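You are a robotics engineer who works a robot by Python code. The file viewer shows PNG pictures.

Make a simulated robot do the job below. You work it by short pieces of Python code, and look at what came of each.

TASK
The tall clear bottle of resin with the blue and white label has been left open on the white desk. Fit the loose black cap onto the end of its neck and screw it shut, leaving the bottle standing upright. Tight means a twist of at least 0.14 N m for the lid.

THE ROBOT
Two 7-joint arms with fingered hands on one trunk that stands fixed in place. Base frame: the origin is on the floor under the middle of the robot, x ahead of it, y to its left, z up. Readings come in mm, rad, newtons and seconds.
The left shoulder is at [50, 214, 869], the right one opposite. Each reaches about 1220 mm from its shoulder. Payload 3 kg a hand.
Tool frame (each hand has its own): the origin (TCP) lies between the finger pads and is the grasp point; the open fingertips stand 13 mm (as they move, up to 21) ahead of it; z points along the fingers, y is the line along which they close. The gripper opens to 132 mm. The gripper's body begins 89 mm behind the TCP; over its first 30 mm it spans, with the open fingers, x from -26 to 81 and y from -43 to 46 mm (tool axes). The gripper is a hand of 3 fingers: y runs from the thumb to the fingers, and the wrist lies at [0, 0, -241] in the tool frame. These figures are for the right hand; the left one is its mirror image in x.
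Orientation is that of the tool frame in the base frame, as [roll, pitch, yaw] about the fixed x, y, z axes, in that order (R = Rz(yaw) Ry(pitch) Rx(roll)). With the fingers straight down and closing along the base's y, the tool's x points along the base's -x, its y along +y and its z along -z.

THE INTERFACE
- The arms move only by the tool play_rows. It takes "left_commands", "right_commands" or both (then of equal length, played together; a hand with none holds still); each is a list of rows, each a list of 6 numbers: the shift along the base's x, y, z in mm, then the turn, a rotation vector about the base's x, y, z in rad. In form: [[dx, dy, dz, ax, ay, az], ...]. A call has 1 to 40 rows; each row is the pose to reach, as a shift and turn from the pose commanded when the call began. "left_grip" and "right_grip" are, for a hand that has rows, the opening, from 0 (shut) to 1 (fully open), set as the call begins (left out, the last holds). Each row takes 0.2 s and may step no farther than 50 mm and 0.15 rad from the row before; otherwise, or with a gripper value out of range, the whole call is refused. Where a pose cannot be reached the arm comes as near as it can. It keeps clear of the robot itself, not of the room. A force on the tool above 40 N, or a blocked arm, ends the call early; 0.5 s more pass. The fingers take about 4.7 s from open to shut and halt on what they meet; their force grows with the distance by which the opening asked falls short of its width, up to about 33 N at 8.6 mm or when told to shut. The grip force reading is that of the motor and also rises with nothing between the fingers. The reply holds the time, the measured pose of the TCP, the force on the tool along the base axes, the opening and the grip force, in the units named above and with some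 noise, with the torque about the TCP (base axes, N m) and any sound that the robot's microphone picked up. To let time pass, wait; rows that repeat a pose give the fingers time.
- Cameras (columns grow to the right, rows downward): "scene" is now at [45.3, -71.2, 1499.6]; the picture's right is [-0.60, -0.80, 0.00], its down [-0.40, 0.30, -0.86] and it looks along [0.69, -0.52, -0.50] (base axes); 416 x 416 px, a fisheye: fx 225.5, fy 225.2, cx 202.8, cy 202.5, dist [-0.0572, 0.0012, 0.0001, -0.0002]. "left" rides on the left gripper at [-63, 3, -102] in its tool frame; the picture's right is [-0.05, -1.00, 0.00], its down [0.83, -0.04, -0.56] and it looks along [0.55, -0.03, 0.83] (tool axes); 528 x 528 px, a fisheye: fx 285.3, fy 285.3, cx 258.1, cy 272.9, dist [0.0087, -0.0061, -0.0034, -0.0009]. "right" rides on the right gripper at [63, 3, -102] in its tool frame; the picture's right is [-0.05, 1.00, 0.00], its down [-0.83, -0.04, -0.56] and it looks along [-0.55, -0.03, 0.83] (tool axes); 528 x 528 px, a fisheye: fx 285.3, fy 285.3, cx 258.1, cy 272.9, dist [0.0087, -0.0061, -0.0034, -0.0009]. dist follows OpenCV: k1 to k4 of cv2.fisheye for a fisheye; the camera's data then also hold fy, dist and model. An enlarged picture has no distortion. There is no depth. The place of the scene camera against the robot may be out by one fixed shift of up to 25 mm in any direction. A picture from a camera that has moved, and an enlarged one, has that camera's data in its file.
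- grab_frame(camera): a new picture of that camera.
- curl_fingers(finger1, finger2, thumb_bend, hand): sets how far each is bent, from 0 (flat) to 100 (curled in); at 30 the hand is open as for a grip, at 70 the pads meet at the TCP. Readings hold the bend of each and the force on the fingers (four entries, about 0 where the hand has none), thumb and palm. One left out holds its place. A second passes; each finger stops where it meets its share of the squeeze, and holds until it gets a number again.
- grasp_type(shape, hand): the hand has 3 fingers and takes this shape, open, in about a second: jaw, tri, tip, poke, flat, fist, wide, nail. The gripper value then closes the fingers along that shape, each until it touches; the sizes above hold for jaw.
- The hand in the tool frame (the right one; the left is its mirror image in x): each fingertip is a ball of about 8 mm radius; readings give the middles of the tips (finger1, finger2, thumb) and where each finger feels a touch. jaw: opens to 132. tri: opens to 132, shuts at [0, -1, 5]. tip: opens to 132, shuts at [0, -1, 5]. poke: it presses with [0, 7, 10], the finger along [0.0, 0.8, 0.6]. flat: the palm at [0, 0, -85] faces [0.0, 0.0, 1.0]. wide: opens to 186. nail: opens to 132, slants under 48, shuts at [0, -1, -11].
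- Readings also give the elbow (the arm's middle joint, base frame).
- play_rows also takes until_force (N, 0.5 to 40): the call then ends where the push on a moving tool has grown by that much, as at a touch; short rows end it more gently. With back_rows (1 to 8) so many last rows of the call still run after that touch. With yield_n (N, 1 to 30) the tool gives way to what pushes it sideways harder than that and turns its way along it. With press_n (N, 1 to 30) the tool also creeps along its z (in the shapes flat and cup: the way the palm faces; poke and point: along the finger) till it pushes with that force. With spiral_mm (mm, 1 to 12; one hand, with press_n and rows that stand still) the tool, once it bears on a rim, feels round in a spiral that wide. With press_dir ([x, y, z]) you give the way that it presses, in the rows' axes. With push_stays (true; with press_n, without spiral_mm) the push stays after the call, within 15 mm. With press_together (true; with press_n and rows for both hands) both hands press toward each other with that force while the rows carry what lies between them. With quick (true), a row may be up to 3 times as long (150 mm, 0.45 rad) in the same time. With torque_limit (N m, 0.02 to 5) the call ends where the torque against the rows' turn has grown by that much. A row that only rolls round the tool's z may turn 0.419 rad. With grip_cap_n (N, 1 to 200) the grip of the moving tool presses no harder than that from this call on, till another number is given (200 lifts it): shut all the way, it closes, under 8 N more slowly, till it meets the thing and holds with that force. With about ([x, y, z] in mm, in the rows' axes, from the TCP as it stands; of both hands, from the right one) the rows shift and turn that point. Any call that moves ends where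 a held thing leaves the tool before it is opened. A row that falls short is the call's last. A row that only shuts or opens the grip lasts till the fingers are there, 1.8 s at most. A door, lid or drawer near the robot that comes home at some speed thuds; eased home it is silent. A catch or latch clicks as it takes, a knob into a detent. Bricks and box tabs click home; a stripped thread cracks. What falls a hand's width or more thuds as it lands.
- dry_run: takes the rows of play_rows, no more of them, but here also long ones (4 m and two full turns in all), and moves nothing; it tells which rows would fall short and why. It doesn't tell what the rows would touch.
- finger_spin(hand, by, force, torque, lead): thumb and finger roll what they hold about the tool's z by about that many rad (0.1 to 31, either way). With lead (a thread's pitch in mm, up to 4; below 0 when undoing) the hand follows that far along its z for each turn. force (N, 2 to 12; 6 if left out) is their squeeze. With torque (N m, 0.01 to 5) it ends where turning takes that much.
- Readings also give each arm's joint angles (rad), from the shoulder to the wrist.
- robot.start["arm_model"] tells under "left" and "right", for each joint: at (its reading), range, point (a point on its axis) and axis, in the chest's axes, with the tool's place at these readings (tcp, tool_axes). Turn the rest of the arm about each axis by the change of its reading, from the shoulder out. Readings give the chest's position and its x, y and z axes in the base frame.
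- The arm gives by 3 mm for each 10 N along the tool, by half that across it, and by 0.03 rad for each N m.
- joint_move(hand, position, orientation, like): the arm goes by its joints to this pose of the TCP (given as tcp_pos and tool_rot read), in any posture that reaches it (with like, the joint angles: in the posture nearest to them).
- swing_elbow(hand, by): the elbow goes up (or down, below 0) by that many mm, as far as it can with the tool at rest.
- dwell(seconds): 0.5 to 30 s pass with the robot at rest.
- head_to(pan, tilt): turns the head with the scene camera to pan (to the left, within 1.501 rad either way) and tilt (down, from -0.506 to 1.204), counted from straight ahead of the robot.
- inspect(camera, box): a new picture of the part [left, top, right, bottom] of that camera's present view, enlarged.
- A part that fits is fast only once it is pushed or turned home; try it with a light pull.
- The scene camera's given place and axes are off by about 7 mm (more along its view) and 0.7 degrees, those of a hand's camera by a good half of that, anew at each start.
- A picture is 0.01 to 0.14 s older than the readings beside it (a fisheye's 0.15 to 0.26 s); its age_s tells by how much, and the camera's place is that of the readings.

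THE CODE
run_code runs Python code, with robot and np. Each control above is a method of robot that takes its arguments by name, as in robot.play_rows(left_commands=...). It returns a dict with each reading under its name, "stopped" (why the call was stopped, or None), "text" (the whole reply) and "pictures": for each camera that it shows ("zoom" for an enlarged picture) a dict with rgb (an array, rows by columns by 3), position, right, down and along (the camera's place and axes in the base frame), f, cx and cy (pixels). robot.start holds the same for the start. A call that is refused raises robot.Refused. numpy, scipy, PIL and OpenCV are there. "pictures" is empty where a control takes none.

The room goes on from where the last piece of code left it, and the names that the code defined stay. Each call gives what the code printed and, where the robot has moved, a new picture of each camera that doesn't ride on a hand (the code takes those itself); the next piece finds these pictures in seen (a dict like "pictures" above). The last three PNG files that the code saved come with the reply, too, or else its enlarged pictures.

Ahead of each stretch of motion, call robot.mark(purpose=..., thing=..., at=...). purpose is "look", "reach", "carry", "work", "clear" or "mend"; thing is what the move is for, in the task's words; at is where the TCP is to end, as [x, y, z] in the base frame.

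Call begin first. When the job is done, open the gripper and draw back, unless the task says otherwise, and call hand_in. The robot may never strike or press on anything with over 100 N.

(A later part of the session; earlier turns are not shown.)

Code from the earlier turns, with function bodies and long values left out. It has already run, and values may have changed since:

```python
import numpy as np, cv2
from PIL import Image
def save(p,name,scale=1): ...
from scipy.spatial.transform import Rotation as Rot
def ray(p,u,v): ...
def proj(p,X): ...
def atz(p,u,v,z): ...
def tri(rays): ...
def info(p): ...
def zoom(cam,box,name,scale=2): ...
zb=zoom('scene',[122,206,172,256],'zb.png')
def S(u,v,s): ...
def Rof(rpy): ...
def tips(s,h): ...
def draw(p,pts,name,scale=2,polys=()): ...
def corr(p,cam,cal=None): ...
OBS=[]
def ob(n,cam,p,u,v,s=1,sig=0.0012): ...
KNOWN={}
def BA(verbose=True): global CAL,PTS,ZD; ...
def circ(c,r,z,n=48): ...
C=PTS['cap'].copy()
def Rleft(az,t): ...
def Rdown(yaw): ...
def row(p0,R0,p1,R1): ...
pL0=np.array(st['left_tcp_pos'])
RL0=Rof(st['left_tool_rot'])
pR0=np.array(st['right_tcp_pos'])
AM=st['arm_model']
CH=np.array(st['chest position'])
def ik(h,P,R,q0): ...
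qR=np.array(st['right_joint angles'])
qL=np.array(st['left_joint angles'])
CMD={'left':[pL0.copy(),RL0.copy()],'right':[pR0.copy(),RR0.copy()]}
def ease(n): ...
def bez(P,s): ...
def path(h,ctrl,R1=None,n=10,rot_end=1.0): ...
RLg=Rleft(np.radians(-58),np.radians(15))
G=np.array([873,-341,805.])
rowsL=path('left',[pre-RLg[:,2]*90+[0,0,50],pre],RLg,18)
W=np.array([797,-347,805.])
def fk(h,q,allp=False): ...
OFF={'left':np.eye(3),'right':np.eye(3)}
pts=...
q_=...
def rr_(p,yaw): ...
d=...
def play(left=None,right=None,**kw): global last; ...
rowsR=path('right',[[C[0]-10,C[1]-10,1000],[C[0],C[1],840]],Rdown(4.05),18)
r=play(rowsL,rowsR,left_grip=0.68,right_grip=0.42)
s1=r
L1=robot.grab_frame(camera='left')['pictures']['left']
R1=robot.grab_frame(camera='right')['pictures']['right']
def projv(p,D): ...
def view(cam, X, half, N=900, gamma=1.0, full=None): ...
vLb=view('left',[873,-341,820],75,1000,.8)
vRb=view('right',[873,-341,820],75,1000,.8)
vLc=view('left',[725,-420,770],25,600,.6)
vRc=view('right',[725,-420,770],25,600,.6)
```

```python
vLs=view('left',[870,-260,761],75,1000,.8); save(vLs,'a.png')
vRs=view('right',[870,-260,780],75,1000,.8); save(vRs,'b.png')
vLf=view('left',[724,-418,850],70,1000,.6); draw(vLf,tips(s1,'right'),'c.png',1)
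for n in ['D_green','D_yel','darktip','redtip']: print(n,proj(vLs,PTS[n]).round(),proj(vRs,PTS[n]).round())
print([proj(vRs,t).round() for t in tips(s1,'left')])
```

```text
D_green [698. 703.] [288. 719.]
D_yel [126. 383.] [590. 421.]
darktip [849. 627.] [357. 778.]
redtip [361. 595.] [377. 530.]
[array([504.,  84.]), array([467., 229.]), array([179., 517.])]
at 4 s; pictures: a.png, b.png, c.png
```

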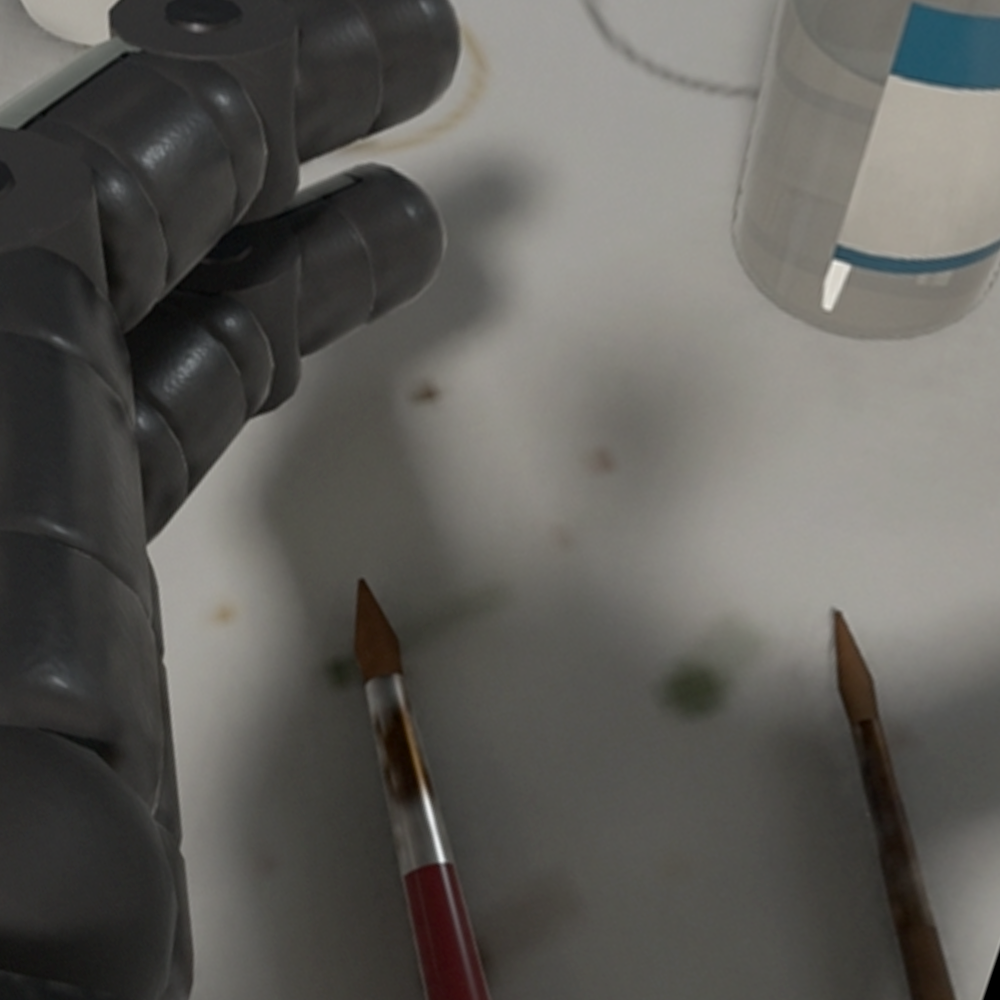

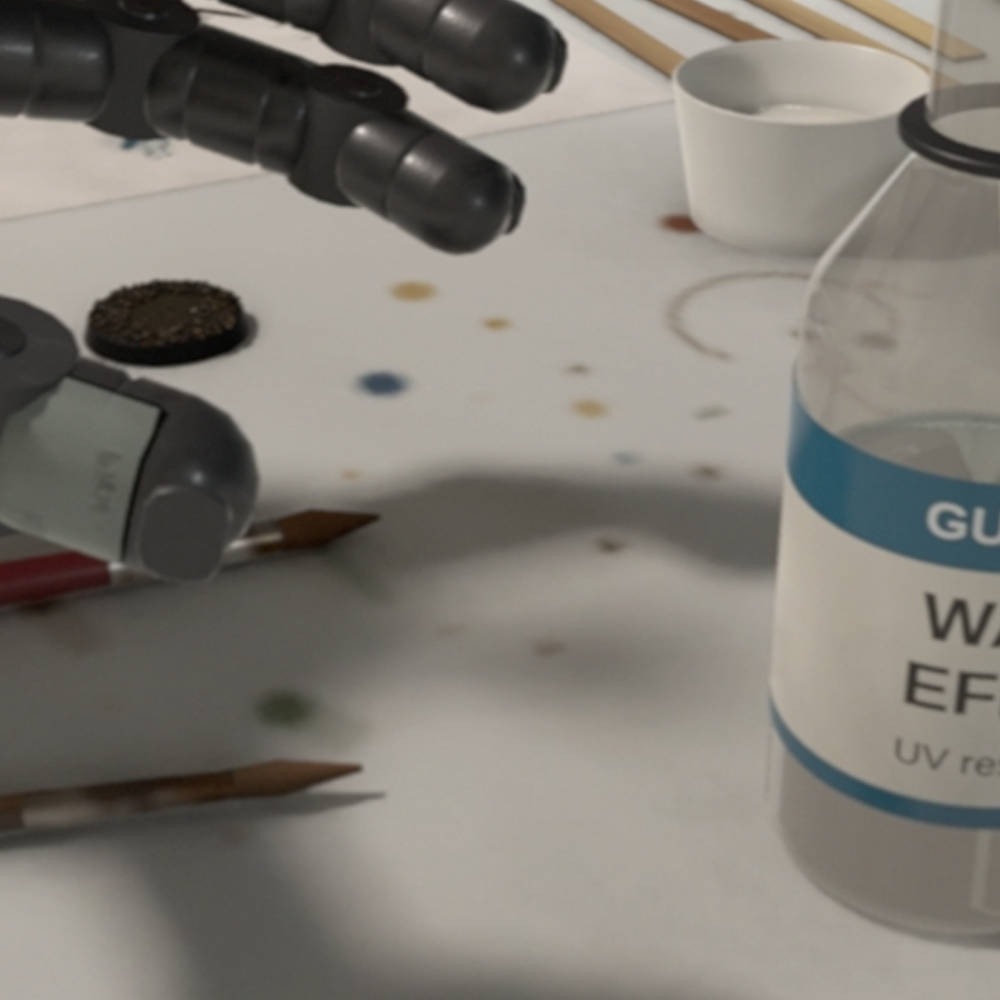

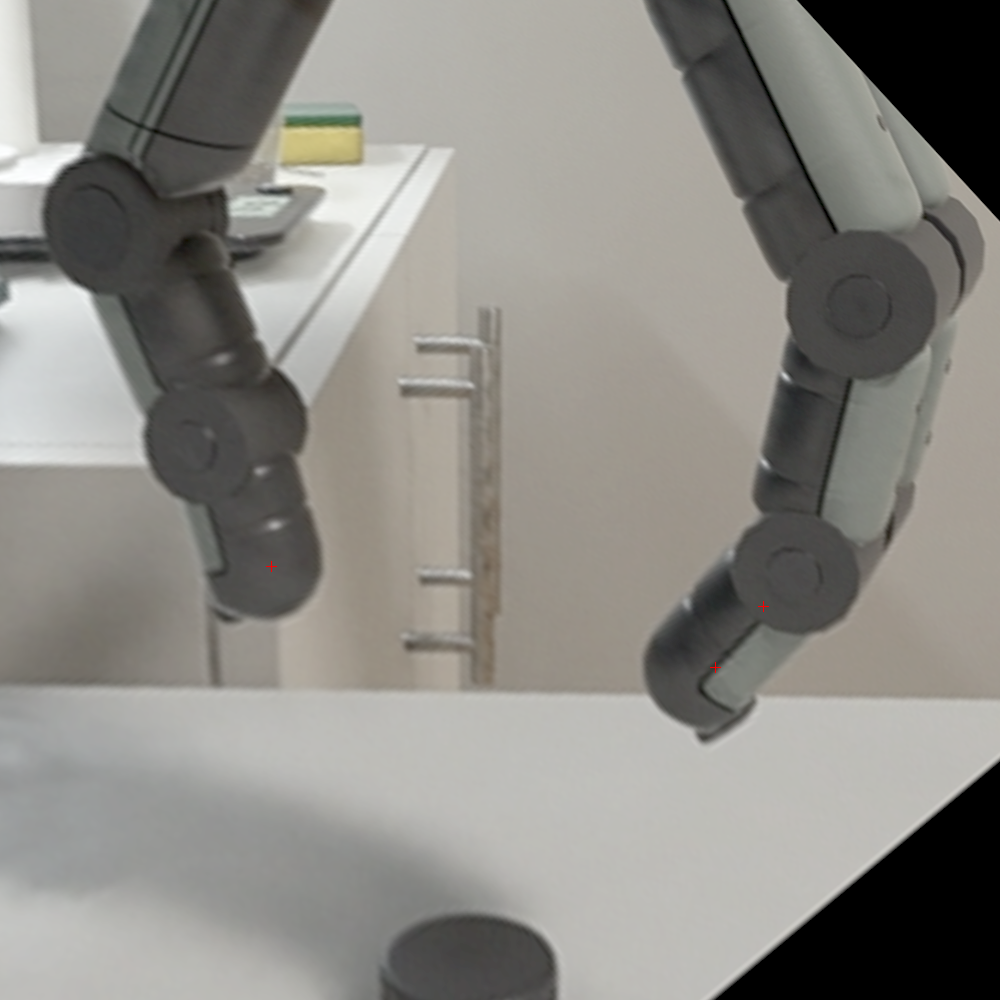

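```python
def obv(n,v,u,w,sig=0.003): OBS.append((n,v['cam'],v['src'],v['mu'][int(w),int(u)],v['mv'][int(w),int(u)],sig))
obv('neck',vLb,488,163);obv('neck',vRb,503,128)
obv('ring',vLb,489,287);obv('ring',vRb,502,251)
obv('cap',vLc,264,245);obv('cap',vRc,316,263)
obv('D_green',vLs,694,690);obv('D_green',vRs,285,708)
obv('D_yel',vRs,589,408)
obv('darktip',vLs,837,609);obv('darktip',vRs,361,768)
obv('redtip',vLs,362,578);obv('redtip',vRs,380,517)
obv('D_br',vLs,426,394);obv('D_br',vRs,608,545);ob('D_br','scene',zb,226,678,2)
obv('D_br2',vLb,114,588);obv('D_br2',vRb,812,556)
obv('D_back',vLb,415,118)
tl=tips(s1,'left');tr_=tips(s1,'right')
KNOWN.update(l1b=tl[0],l2b=tl[1],l3b=tl[2],r2b=tr_[1],r3b=tr_[2])
obv('l1b',vRs,500,60);obv('l2b',vRs,461,203);obv('l3b',vRs,180,497);obv('r2b',vLf,704,666);obv('r3b',vLf,268,565)
BA()
B=PTS['neck'].copy(); C=PTS['cap'].copy()
def reproj(v,X):
    q=corr(v['src'],v['cam']); uv=proj(q,X); 
    e=(v['mu']-uv[0])**2+(v['mv']-uv[1])**2; i=np.unravel_index(e.argmin(),e.shape); return i[1],i[0]
def vray(v,u,w): return ray(corr(v['src'],v['cam']),v['mu'][int(w),int(u)],v['mv'][int(w),int(u)])
def width(v,a,b,X):
    o,d1=vray(v,*a);_,d2=vray(v,*b); return 2*np.linalg.norm(X-o)*np.sin(np.arccos(d1@d2)/2)
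print('cap d',width(vLc,(97,265),(432,265),C),width(vRc,(142,272),(491,272),C))
print('neck d',width(vLb,(405,165),(571,165),B),width(vRb,(421,128),(585,128),B))
print('body d',width(vLb,(349,600),(637,600),np.r_[B[:2],803]),width(vRb,(354,600),(656,600),np.r_[B[:2],803]))
def hz(v,u,w,c,r):
    o,d=vray(v,u,w); hd=np.linalg.norm(c[:2]-o[:2])-r; return o[2]+d[2]/np.hypot(*d[:2])*hd
print('cap bottom',hz(vLc,266,501,C,13.8),'bottle bottom',hz(vLb,492,879,B,21),'label top',hz(vLb,492,563,B,23))
```

```text
cost 16.30580218050134 desk 759.3364832391383 0.8371015577250104
scene [ -1.9  -6.7 -20.9] [-0.0083 -0.0037  0.003 ] [4.5 3.6 2.8]
left [ 2.   2.2 -6.6] [-0.0005  0.0002 -0.0052] [1.  0.6 0.9]
right [ 0.3 -0.   6.9] [0.0002 0.0029 0.0055] [0.6 0.9 0.7]
D_back [1135.4 -696.   759.3] [2.8 2.2 0.9]
D_br [ 893.4 -260.1  759.4] [1.1 1.  0.9]
D_br2 [ 977.5 -349.2  759.3] [1.7 1.1 0.9]
D_corner [ 550.9 -509.9  759.3] [0.8 1.  0.9]
D_green [ 828.6 -261.   759.4] [0.8 0.9 0.8]
D_yel [ 924.9 -224.2  759.3] [1.4 1.3 0.9]
cap [ 726.6 -420.3  776.3] [0.6 0.6 0.8]
darkend [ 681.2 -194.7  761.8] [0.7 0.9 1.2]
darktip [ 824.4 -283.3  763.7] [0.8 0.8 0.9]
neck [ 875.  -339.5  871.7] [0.9 0.8 0.6]
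redend [ 713.  -170.2  764.7] [0.8 1.  1.2]
redtip [ 869.2 -232.6  762.4] [1.1 1.  1.1]
ring [ 875.1 -339.7  854.2] [1.  0.9 0.7]
yelend [ 701.6 -139.3  764.1] [0.8 1.  1.3]
[('neck', 'right', np.float64(1.7))]
cap d 27.77131983978191 27.44376023480415
neck d 21.83822664231214 22.150785072788384
body d 45.590830001683216 46.293715052025675
cap bottom 759.2079545145375 bottle bottom 759.8206142313658 label top 823.4203184898776
at 4 s; pictures: none, as the robot has not moved
```

```python
CMD['right'][0]=np.array([723.4,-419.5,840.]); CMD['left'][0]=np.array([829.7,-271.7,831.3])
G=np.array([873.1,-335.6,801.2]); GC=np.array([727.2,-420.8,776.2])
rowsL=path('left',[G-RLg[:,2]*35,G],None,7)
rowsR=path('right',[GC+[0,0,30],GC],None,7)
r=play(rowsL,rowsR,left_grip=0.5,right_grip=0.31); s2=r
L2=robot.grab_frame(camera='left')['pictures']['left'];R2=robot.grab_frame(camera='right')['pictures']['right']
draw(corr(L2,'left'),list(tips(r,'left'))+[np.r_[B[:2],800]],'l.png',2,[circ(B,11,B[2]),circ(B,23,800)])
draw(corr(R2,'right'),list(tips(r,'right')),'r.png',2,[circ(C,13.8,C[2])])
print(tips(r,'left')-np.r_[B[:2],0],tips(r,'right')-np.r_[C[:2],0])
```

```text
left max step 17.6 0.0
right max step 13.6 0.0
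time_s: 6.0
left_tcp_pos: [872.2, -334.0, 802.1]
left_tool_rot: [3.14, 1.301, 2.128]
left_wrist_force: [0.7, 0.4, 0.1]
left_wrist_torque: [-0.01, -0.01, 0.0]
left_grip_width: 66.5
left_grasp_force: 0.1
left_shape: jaw
left_bend: [50.0, 50.0, 50.0]
left_finger forces: [0.0, 0.2, 0.1, 0.0, 0.0, 0.0]
left_fingertips: [[-12.5, 40.9, 5.0], [11.8, 41.3, 4.9], [0.0, -43.4, 4.2]]
left_joint angles: [-0.953, 0.552, 0.374, 0.093, 1.677, 0.264, -0.347]
left_elbow: [509.4, -33.1, 983.8]
right_tcp_pos: [727.0, -422.1, 776.5]
right_tool_rot: [-3.14, 0.001, -2.232]
right_wrist_force: [-1.1, -0.3, -0.1]
right_wrist_torque: [-0.02, -0.01, -0.01]
right_grip_width: 41.8
right_grasp_force: 0.2
right_shape: jaw
right_bend: [58.0, 58.0, 57.0]
right_finger forces: [0.1, 0.0, 0.1, 0.0, 0.1, 0.0]
right_fingertips: [[12.4, 28.4, 5.3], [-12.0, 28.0, 4.4], [-0.1, -28.6, 4.4]]
right_joint angles: [0.379, 0.356, -0.063, 0.23, 0.068, 0.382, -2.777]
right_elbow: [523.7, -359.3, 1200.5]
left joints allow a turn about the tool's z of: [2.967, -3.665]
right joints allow a turn about the tool's z of: [5.76, -0.175]
chest position: [-0.4, -0.7, 953.9]
chest axes: [[1.0, 0.0, 0.0], [0.0, 1.0, 0.0], [0.0, 0.0, 1.0]]
head pan, tilt: [-0.642, 0.529]
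[[ 36.17849555  20.25053939 812.832503  ]
 [ 33.04153115  26.04140946 789.43837386]
 [-37.47220217 -20.95685053 800.96213063]] [[-29.56935575   5.88359378 771.14237805]
 [-14.27210441  24.89591639 772.06741352]
 [ 23.09214392 -19.25243381 772.14565763]]
at 6 s; pictures: scene, l.png, r.png
```

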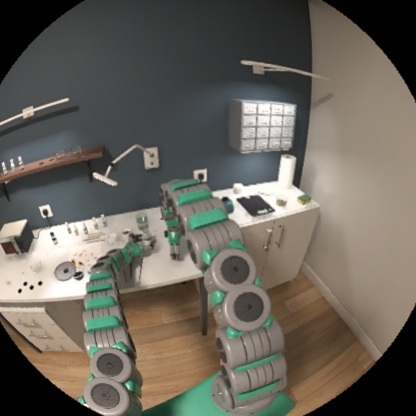

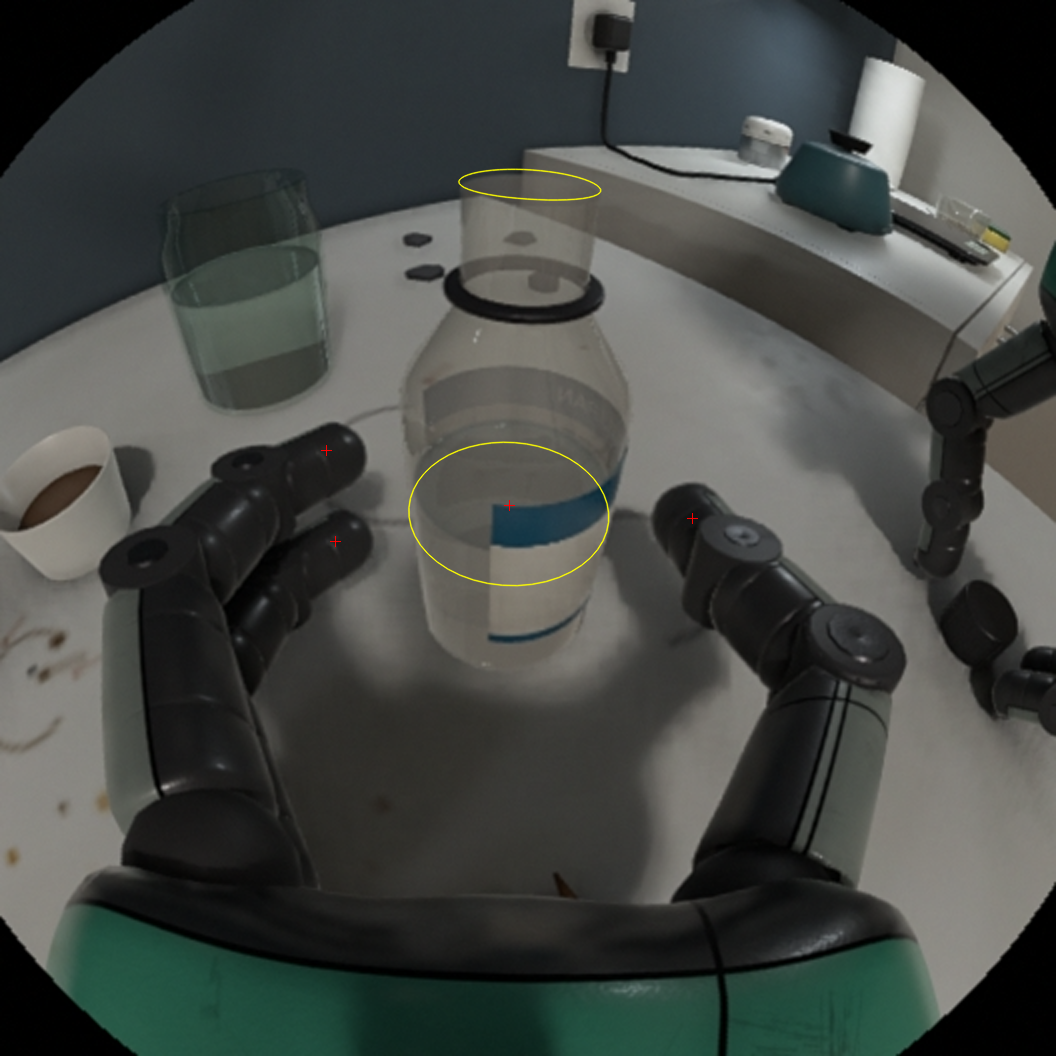

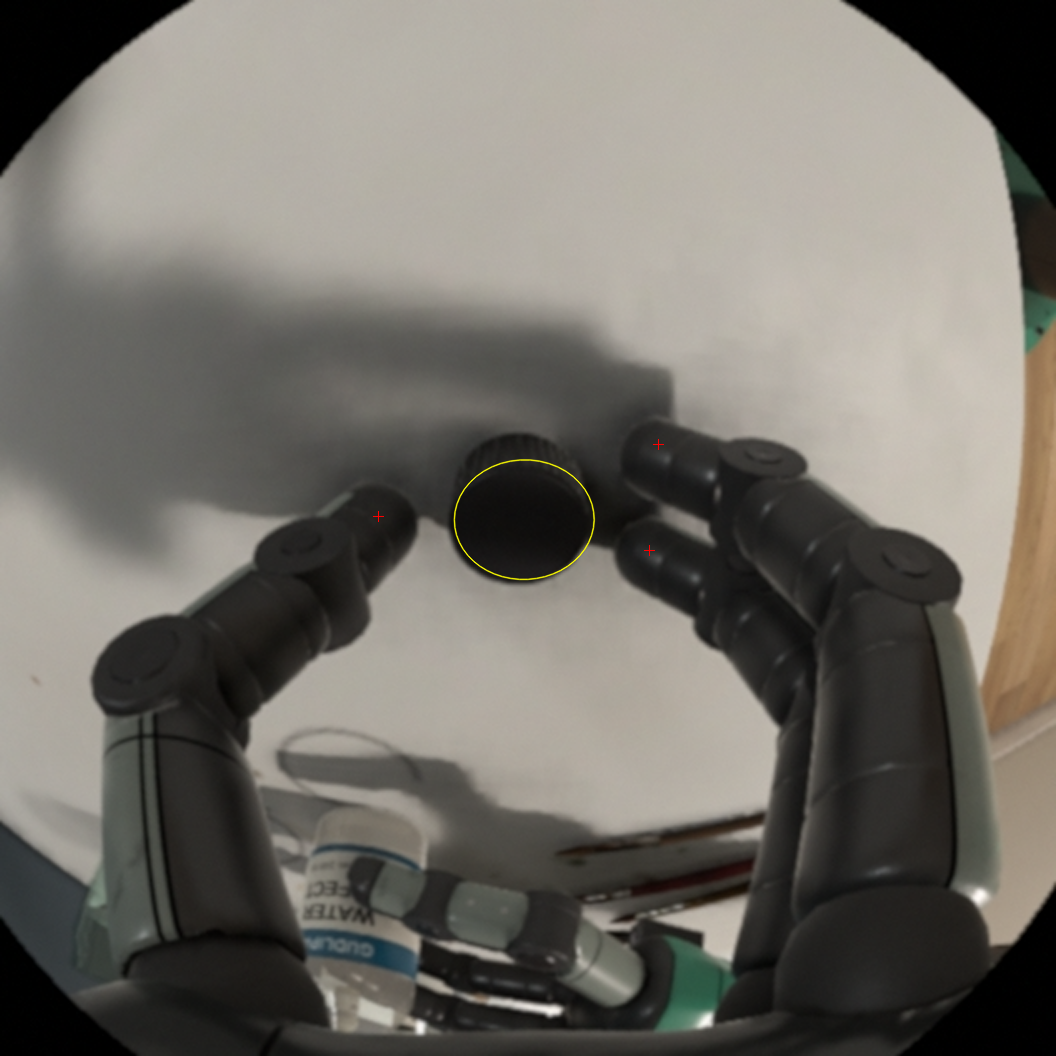

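```python
dl=[0.8,-1.3,0,0,0,0]
r=play([dl]*2,[[0]*6]*2,left_grip=0.0,right_grip=0.0,grip_cap_n=22); s3=r
L3=robot.grab_frame(camera='left')['pictures']['left'];R3=robot.grab_frame(camera='right')['pictures']['right']
draw(corr(L3,'left'),list(tips(r,'left')),'l.png',2,[circ(B,11,B[2])])
draw(corr(R3,'right'),list(tips(r,'right')),'r.png',2,[circ(C,13.8,C[2])])
v=view('left',[727,-420,772],40,800,.6); save(v,'c.png')
```

```text
time_s: 6.8
left_tcp_pos: [874.1, -335.3, 800.9]
left_tool_rot: [3.139, 1.3, 2.125]
left_wrist_force: [-0.2, 0.2, 0.0]
left_wrist_torque: [0.0, 0.0, 0.0]
left_grip_width: 47.8
left_grasp_force: 0.0
left_shape: jaw
left_bend: [55.0, 55.0, 56.0]
left_finger forces: [0.0, 0.1, 0.1, 0.0, 0.1, 0.0]
left_fingertips: [[-12.3, 31.9, 5.7], [12.0, 31.8, 5.9], [0.6, -33.6, 4.2]]
left_joint angles: [-0.944, 0.553, 0.367, 0.091, 1.676, 0.264, -0.34]
left_elbow: [512.1, -34.5, 980.0]
right_tcp_pos: [726.9, -422.3, 776.5]
right_tool_rot: [-3.14, 0.001, -2.232]
right_wrist_force: [0.1, 0.0, 0.0]
right_wrist_torque: [0.01, 0.02, 0.05]
right_grip_width: 26.4
right_grasp_force: 0.1
right_shape: jaw
right_bend: [63.0, 63.0, 61.0]
right_finger forces: [0.0, 0.0, 0.0, 0.1, 0.1, 0.1]
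right_fingertips: [[11.7, 20.0, 5.2], [-12.0, 20.4, 5.0], [-0.2, -22.5, 4.1]]
right_joint angles: [0.379, 0.356, -0.063, 0.23, 0.068, 0.382, -2.777]
right_elbow: [524.5, -361.1, 1201.8]
left joints allow a turn about the tool's z of: [2.967, -3.665]
right joints allow a turn about the tool's z of: [5.76, -0.175]
chest position: [-0.4, -0.7, 953.9]
chest axes: [[1.0, 0.0, 0.0], [0.0, 1.0, 0.0], [0.0, 0.0, 1.0]]
head pan, tilt: [-0.642, 0.529]
at 7 s; pictures: scene, l.png, r.png, c.png
```

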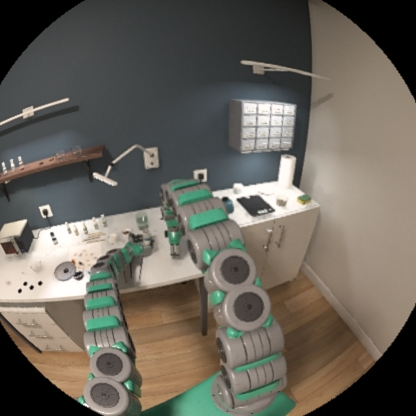

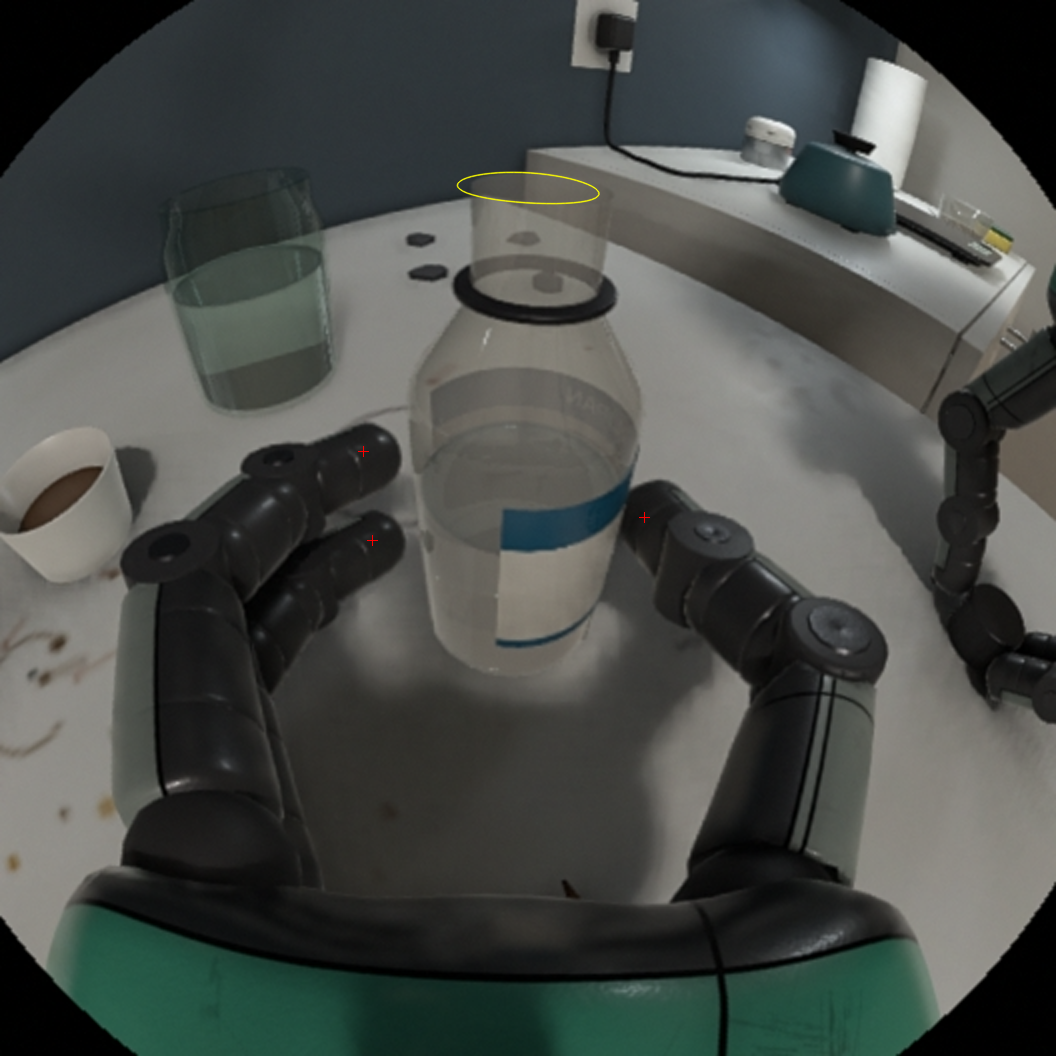

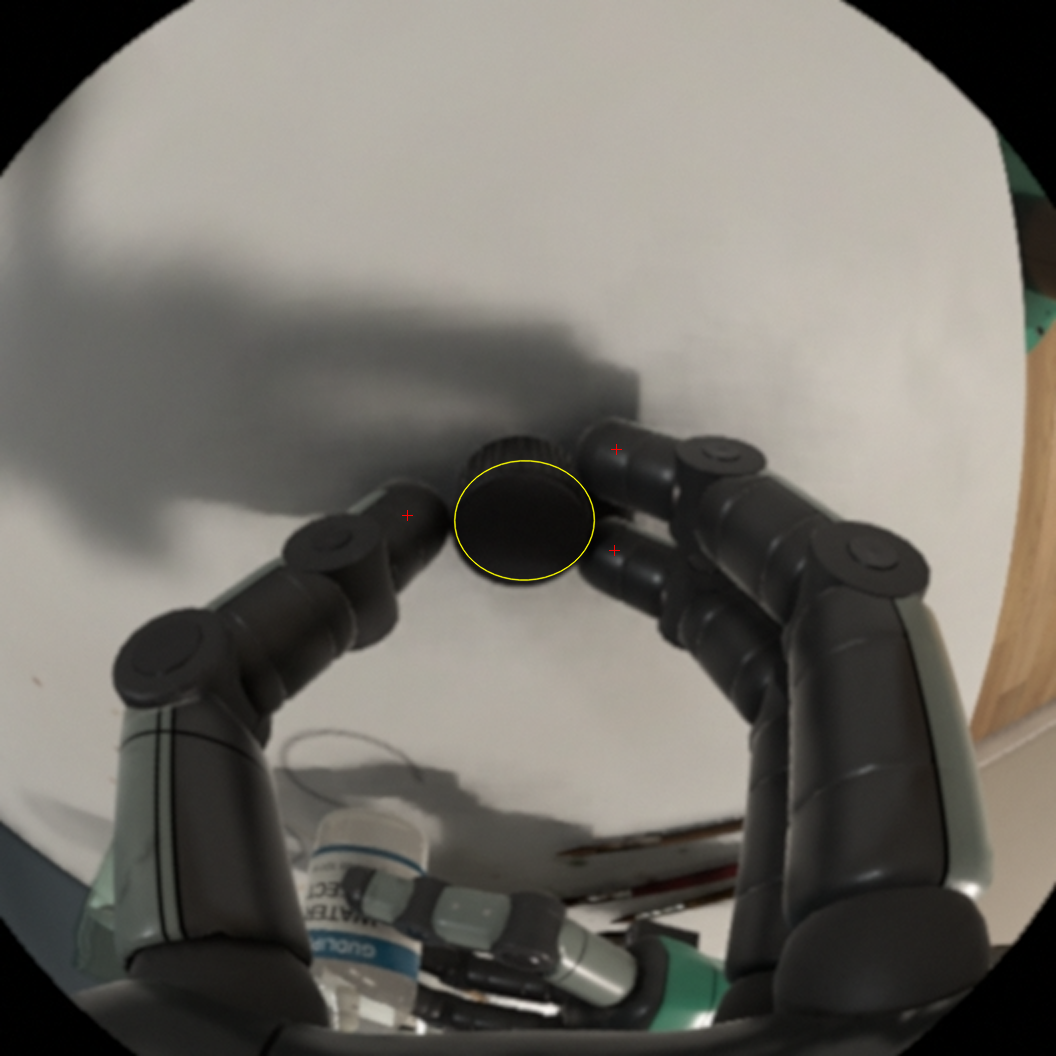

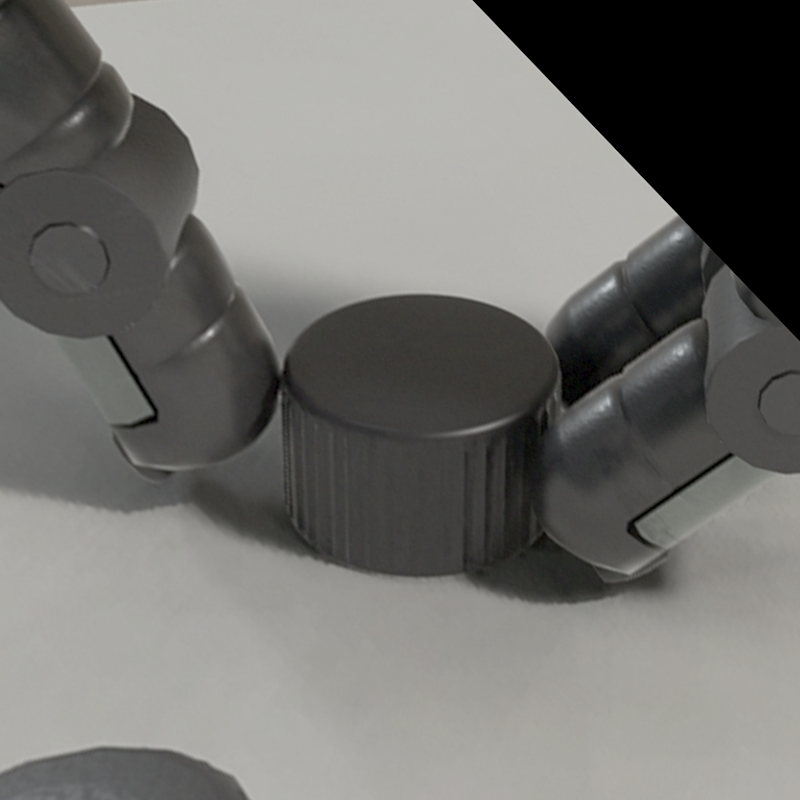

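```python
r=robot.dwell(seconds=0.5); print(r['text']); s3=r
L3=robot.grab_frame(camera='left')['pictures']['left'];R3=robot.grab_frame(camera='right')['pictures']['right']
draw(corr(L3,'left'),list(tips(r,'left')),'l.png',2,[circ(B,11,B[2])])
draw(corr(R3,'right'),list(tips(r,'right')),'r.png',2,[circ(C,13.8,C[2])])
v=view('left',[727,-420,772],40,800,.6); save(v,'c.png')
```

```text
time_s: 7.5
left_tcp_pos: [873.9, -335.6, 800.9]
left_tool_rot: [3.139, 1.3, 2.125]
left_wrist_force: [-0.3, 0.0, 0.3]
left_mean force: [-0.14, 0.1, 0.03]
left_wrist_torque: [-0.02, 0.0, 0.02]
left_grip_width: 39.8
left_grasp_force: 21.6
left_shape: jaw
left_bend: [58.0, 58.0, 58.0]
left_finger forces: [8.6, 9.0, 0.0, 0.1, 17.7, 0.0]
left_fingertips: [[-12.3, 28.1, 4.7], [11.2, 27.7, 4.9], [-0.1, -27.8, 3.5]]
left_touch: [[-11.8, 23.0, 3.5], [11.1, 22.5, 6.6], [0.2, -22.0, 3.1]]
left_joint angles: [-0.944, 0.553, 0.367, 0.091, 1.676, 0.264, -0.34]
left_elbow: [512.1, -34.5, 980.0]
right_tcp_pos: [726.9, -422.3, 776.4]
right_tool_rot: [-3.14, 0.001, -2.232]
right_wrist_force: [0.5, -0.5, -0.4]
right_mean force: [-0.23, -0.15, 0.27]
right_wrist_torque: [-0.02, 0.01, 0.01]
right_grip_width: 20.7
right_grasp_force: 15.3
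right_shape: jaw
right_bend: [66.0, 65.0, 63.0]
right_finger forces: [6.1, 7.0, 0.1, 0.1, 12.7, 0.0]
right_fingertips: [[12.3, 15.2, 5.3], [-11.6, 16.8, 5.5], [-0.1, -18.8, 2.8]]
right_touch: [[7.0, 11.0, 3.8], [-8.7, 12.0, 4.2], [-0.3, -12.7, 2.9]]
right_joint angles: [0.379, 0.356, -0.063, 0.23, 0.068, 0.382, -2.777]
right_elbow: [524.5, -361.1, 1201.8]
chest position: [-0.4, -0.7, 953.9]
chest axes: [[1.0, 0.0, 0.0], [0.0, 1.0, 0.0], [0.0, 0.0, 1.0]]
head pan, tilt: [-0.642, 0.529]
at 7 s; pictures: scene, l.png, r.png, c.png
```

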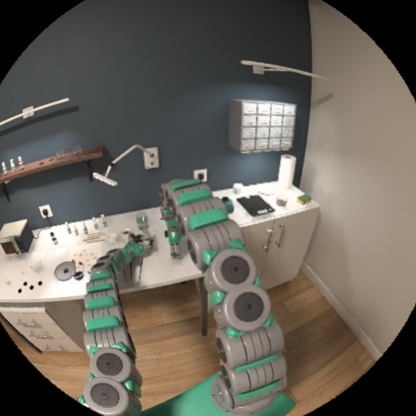

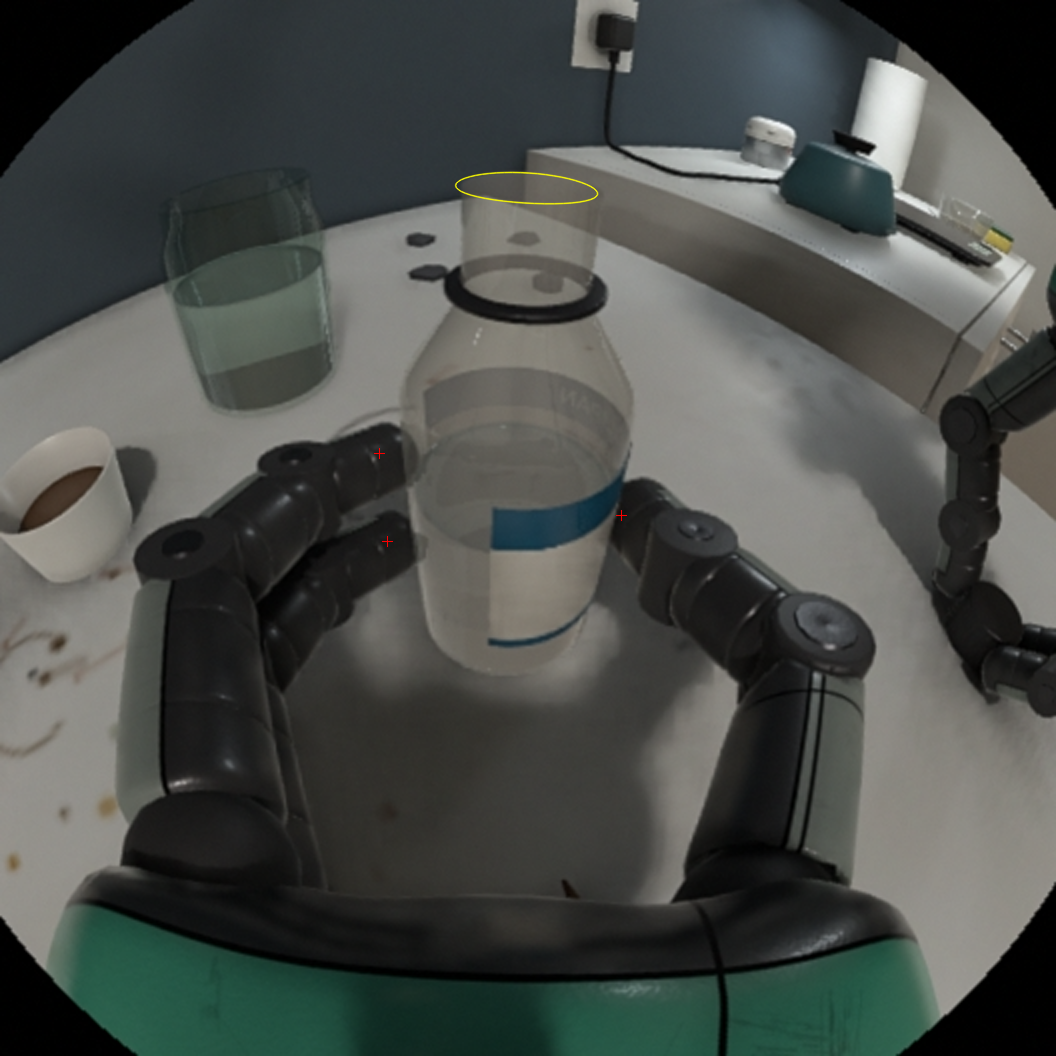

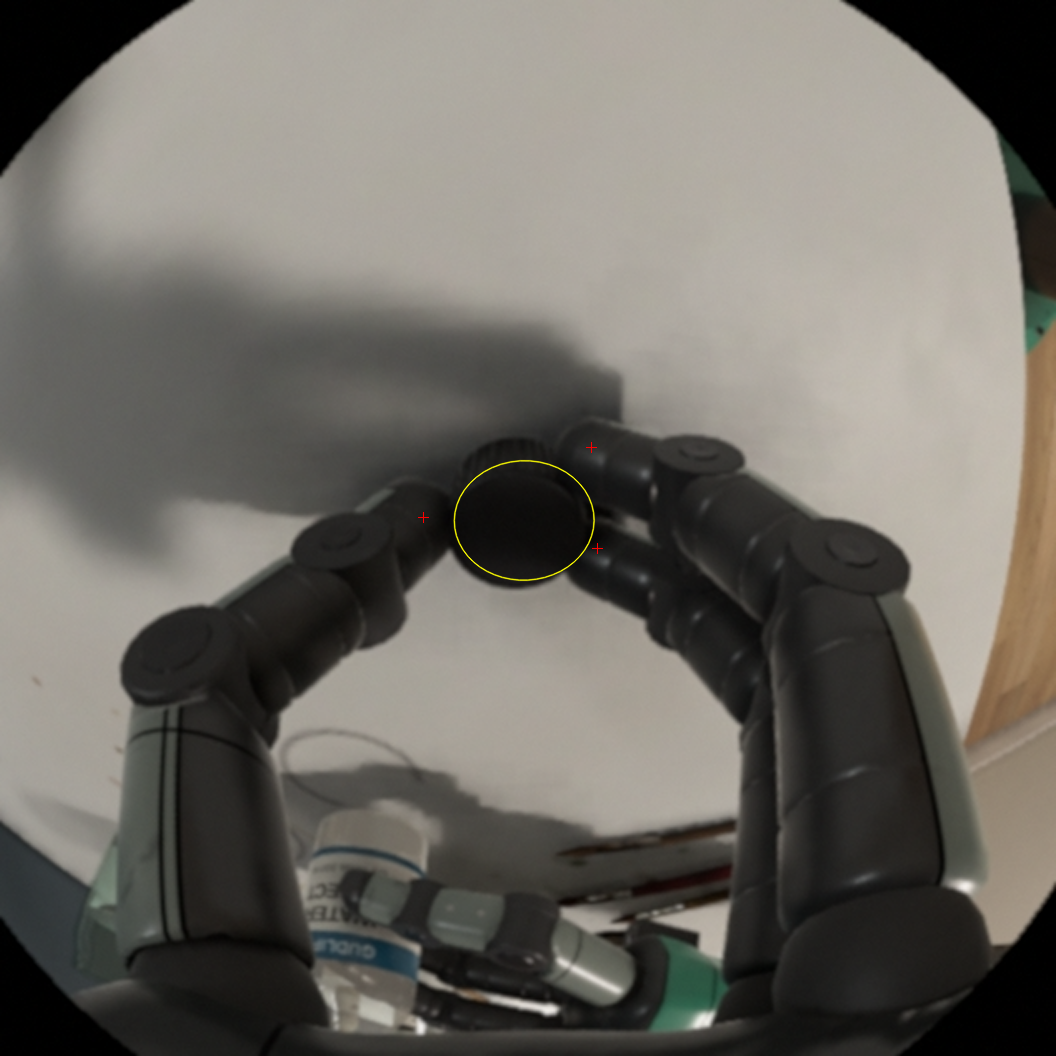

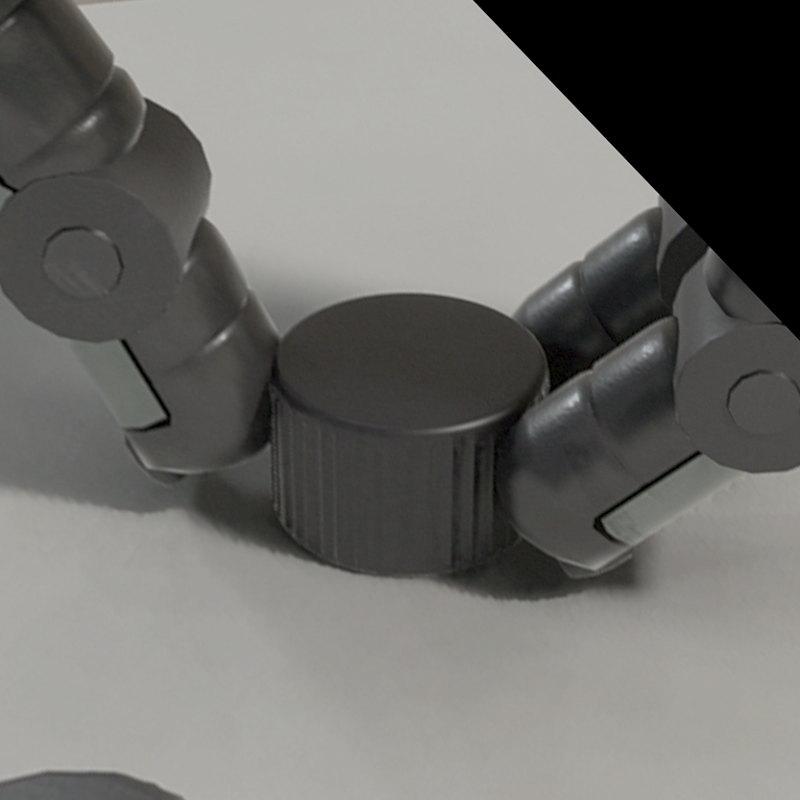

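```python
CMD['left'][0]=np.array(s3['left_tcp_pos']);CMD['right'][0]=np.array(s3['right_tcp_pos'])
G0=CMD['left'][0].copy(); sh=np.array([-75,-8.5,0]); BW=B+sh
rowsL=path('left',[G0+[0,0,14],G0+sh+[0,0,14],G0+sh+[0,0,0.2]],None,13)
p=CMD['right'][0]; T=np.r_[BW[:2],899]
rowsR=path('right',[p+[0,0,130],T+[-25,-25,32],T],Rdown(4.15),13)
for a,b in zip(rowsL,rowsR): print((B+a[:3]).round(),(p+b[:3]-[0,0,17]).round())
d=robot.dry_run(left_commands=rowsL,right_commands=rowsR);print(d['text'])
if d['text'].startswith('every'):
    robot.mark(purpose='carry',thing='black cap to the neck of the bottle, which the left hand sets within reach',at=[float(BW[0]),float(BW[1]),880.])
    r=play(rowsL,rowsR); s4=r
    L4=robot.grab_frame(camera='left')['pictures']['left'];R4=robot.grab_frame(camera='right')['pictures']['right']
    Image.fromarray(np.hstack([L4['rgb'],R4['rgb']]).astype(np.uint8)).resize((1584,792),Image.LANCZOS).save('a.png')
    vL=view('left',np.r_[BW[:2],876],35,1000,.7,L4);save(vL,'b.png')
    vR=view('right',np.r_[BW[:2],876],35,1000,.7,R4);save(vR,'c.png')
```

```text
left max step 13.0 0.0
right max step 26.1 0.012
[ 875. -339.  872.] [ 727. -422.  766.]
[ 874. -340.  874.] [ 727. -422.  783.]
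[ 871. -340.  877.] [ 729. -420.  806.]
[ 865. -341.  879.] [ 733. -416.  832.]
[ 856. -342.  881.] [ 740. -409.  855.]
[ 844. -343.  882.] [ 749. -400.  874.]
[ 831. -344.  882.] [ 759. -389.  887.]
[ 819. -346.  881.] [ 770. -378.  893.]
[ 810. -347.  879.] [ 780. -368.  894.]
[ 804. -348.  877.] [ 789. -359.  892.]
[ 801. -348.  874.] [ 795. -353.  887.]
[ 800. -348.  873.] [ 799. -349.  884.]
[ 800. -348.  872.] [ 800. -348.  882.]
every row is in reach
left fingertips at the last pose, as now bent (base frame): [[827.0, -337.0, 812.0], [824.0, -332.0, 789.0], [777.0, -363.0, 801.0]]
right fingertips at the last pose, as now bent (base frame): [[781.0, -349.0, 893.0], [792.0, -328.0, 893.0], [816.0, -357.0, 895.0]]
time_s: 10.7
left_tcp_pos: [797.8, -345.2, 801.6]
left_tool_rot: [3.134, 1.307, 2.122]
left_wrist_force: [0.2, 0.2, -0.6]
left_wrist_torque: [0.0, -0.01, 0.0]
left_grip_width: 40.4
left_grasp_force: 22.2
left_shape: jaw
left_bend: [58.0, 58.0, 58.0]
left_finger forces: [10.5, 11.0, 0.0, 0.0, 21.7, 0.0]
left_fingertips: [[-12.3, 28.1, 4.7], [11.2, 27.7, 4.9], [-0.1, -28.3, 3.4]]
left_touch: [[-11.4, 23.4, 2.6], [10.6, 23.4, 6.0], [0.0, -22.1, 3.3]]
left_joint angles: [-1.182, 0.482, 0.52, 0.18, 1.73, 0.264, -0.665]
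left_elbow: [463.2, -38.7, 1020.8]
right_tcp_pos: [800.9, -347.3, 898.8]
right_tool_rot: [-3.137, 0.004, -2.134]
right_wrist_force: [-0.1, -0.3, 0.5]
right_wrist_torque: [0.01, -0.01, -0.01]
right_grip_width: 19.7
right_grasp_force: 21.9
right_shape: jaw
right_bend: [66.0, 65.0, 63.0]
right_finger forces: [9.3, 11.8, 0.0, 0.1, 19.8, 0.1]
right_fingertips: [[12.3, 15.2, 5.3], [-11.8, 16.2, 4.8], [-0.3, -18.3, 2.8]]
right_touch: [[8.3, 11.3, 3.5], [-9.2, 12.1, 4.7], [-0.8, -13.0, 2.6]]
right_joint angles: [0.316, 0.393, -0.091, 0.066, 0.07, 0.56, -2.716]
right_elbow: [550.0, -313.4, 1217.4]
left joints allow a turn about the tool's z of: [2.618, -4.014]
right joints allow a turn about the tool's z of: [5.934, -0.349]
chest position: [-0.4, -0.7, 953.9]
chest axes: [[1.0, 0.0, 0.0], [0.0, 1.0, 0.0], [0.0, 0.0, 1.0]]
head pan, tilt: [-0.642, 0.529]
at 11 s; pictures: scene, a.png, b.png, c.png
```

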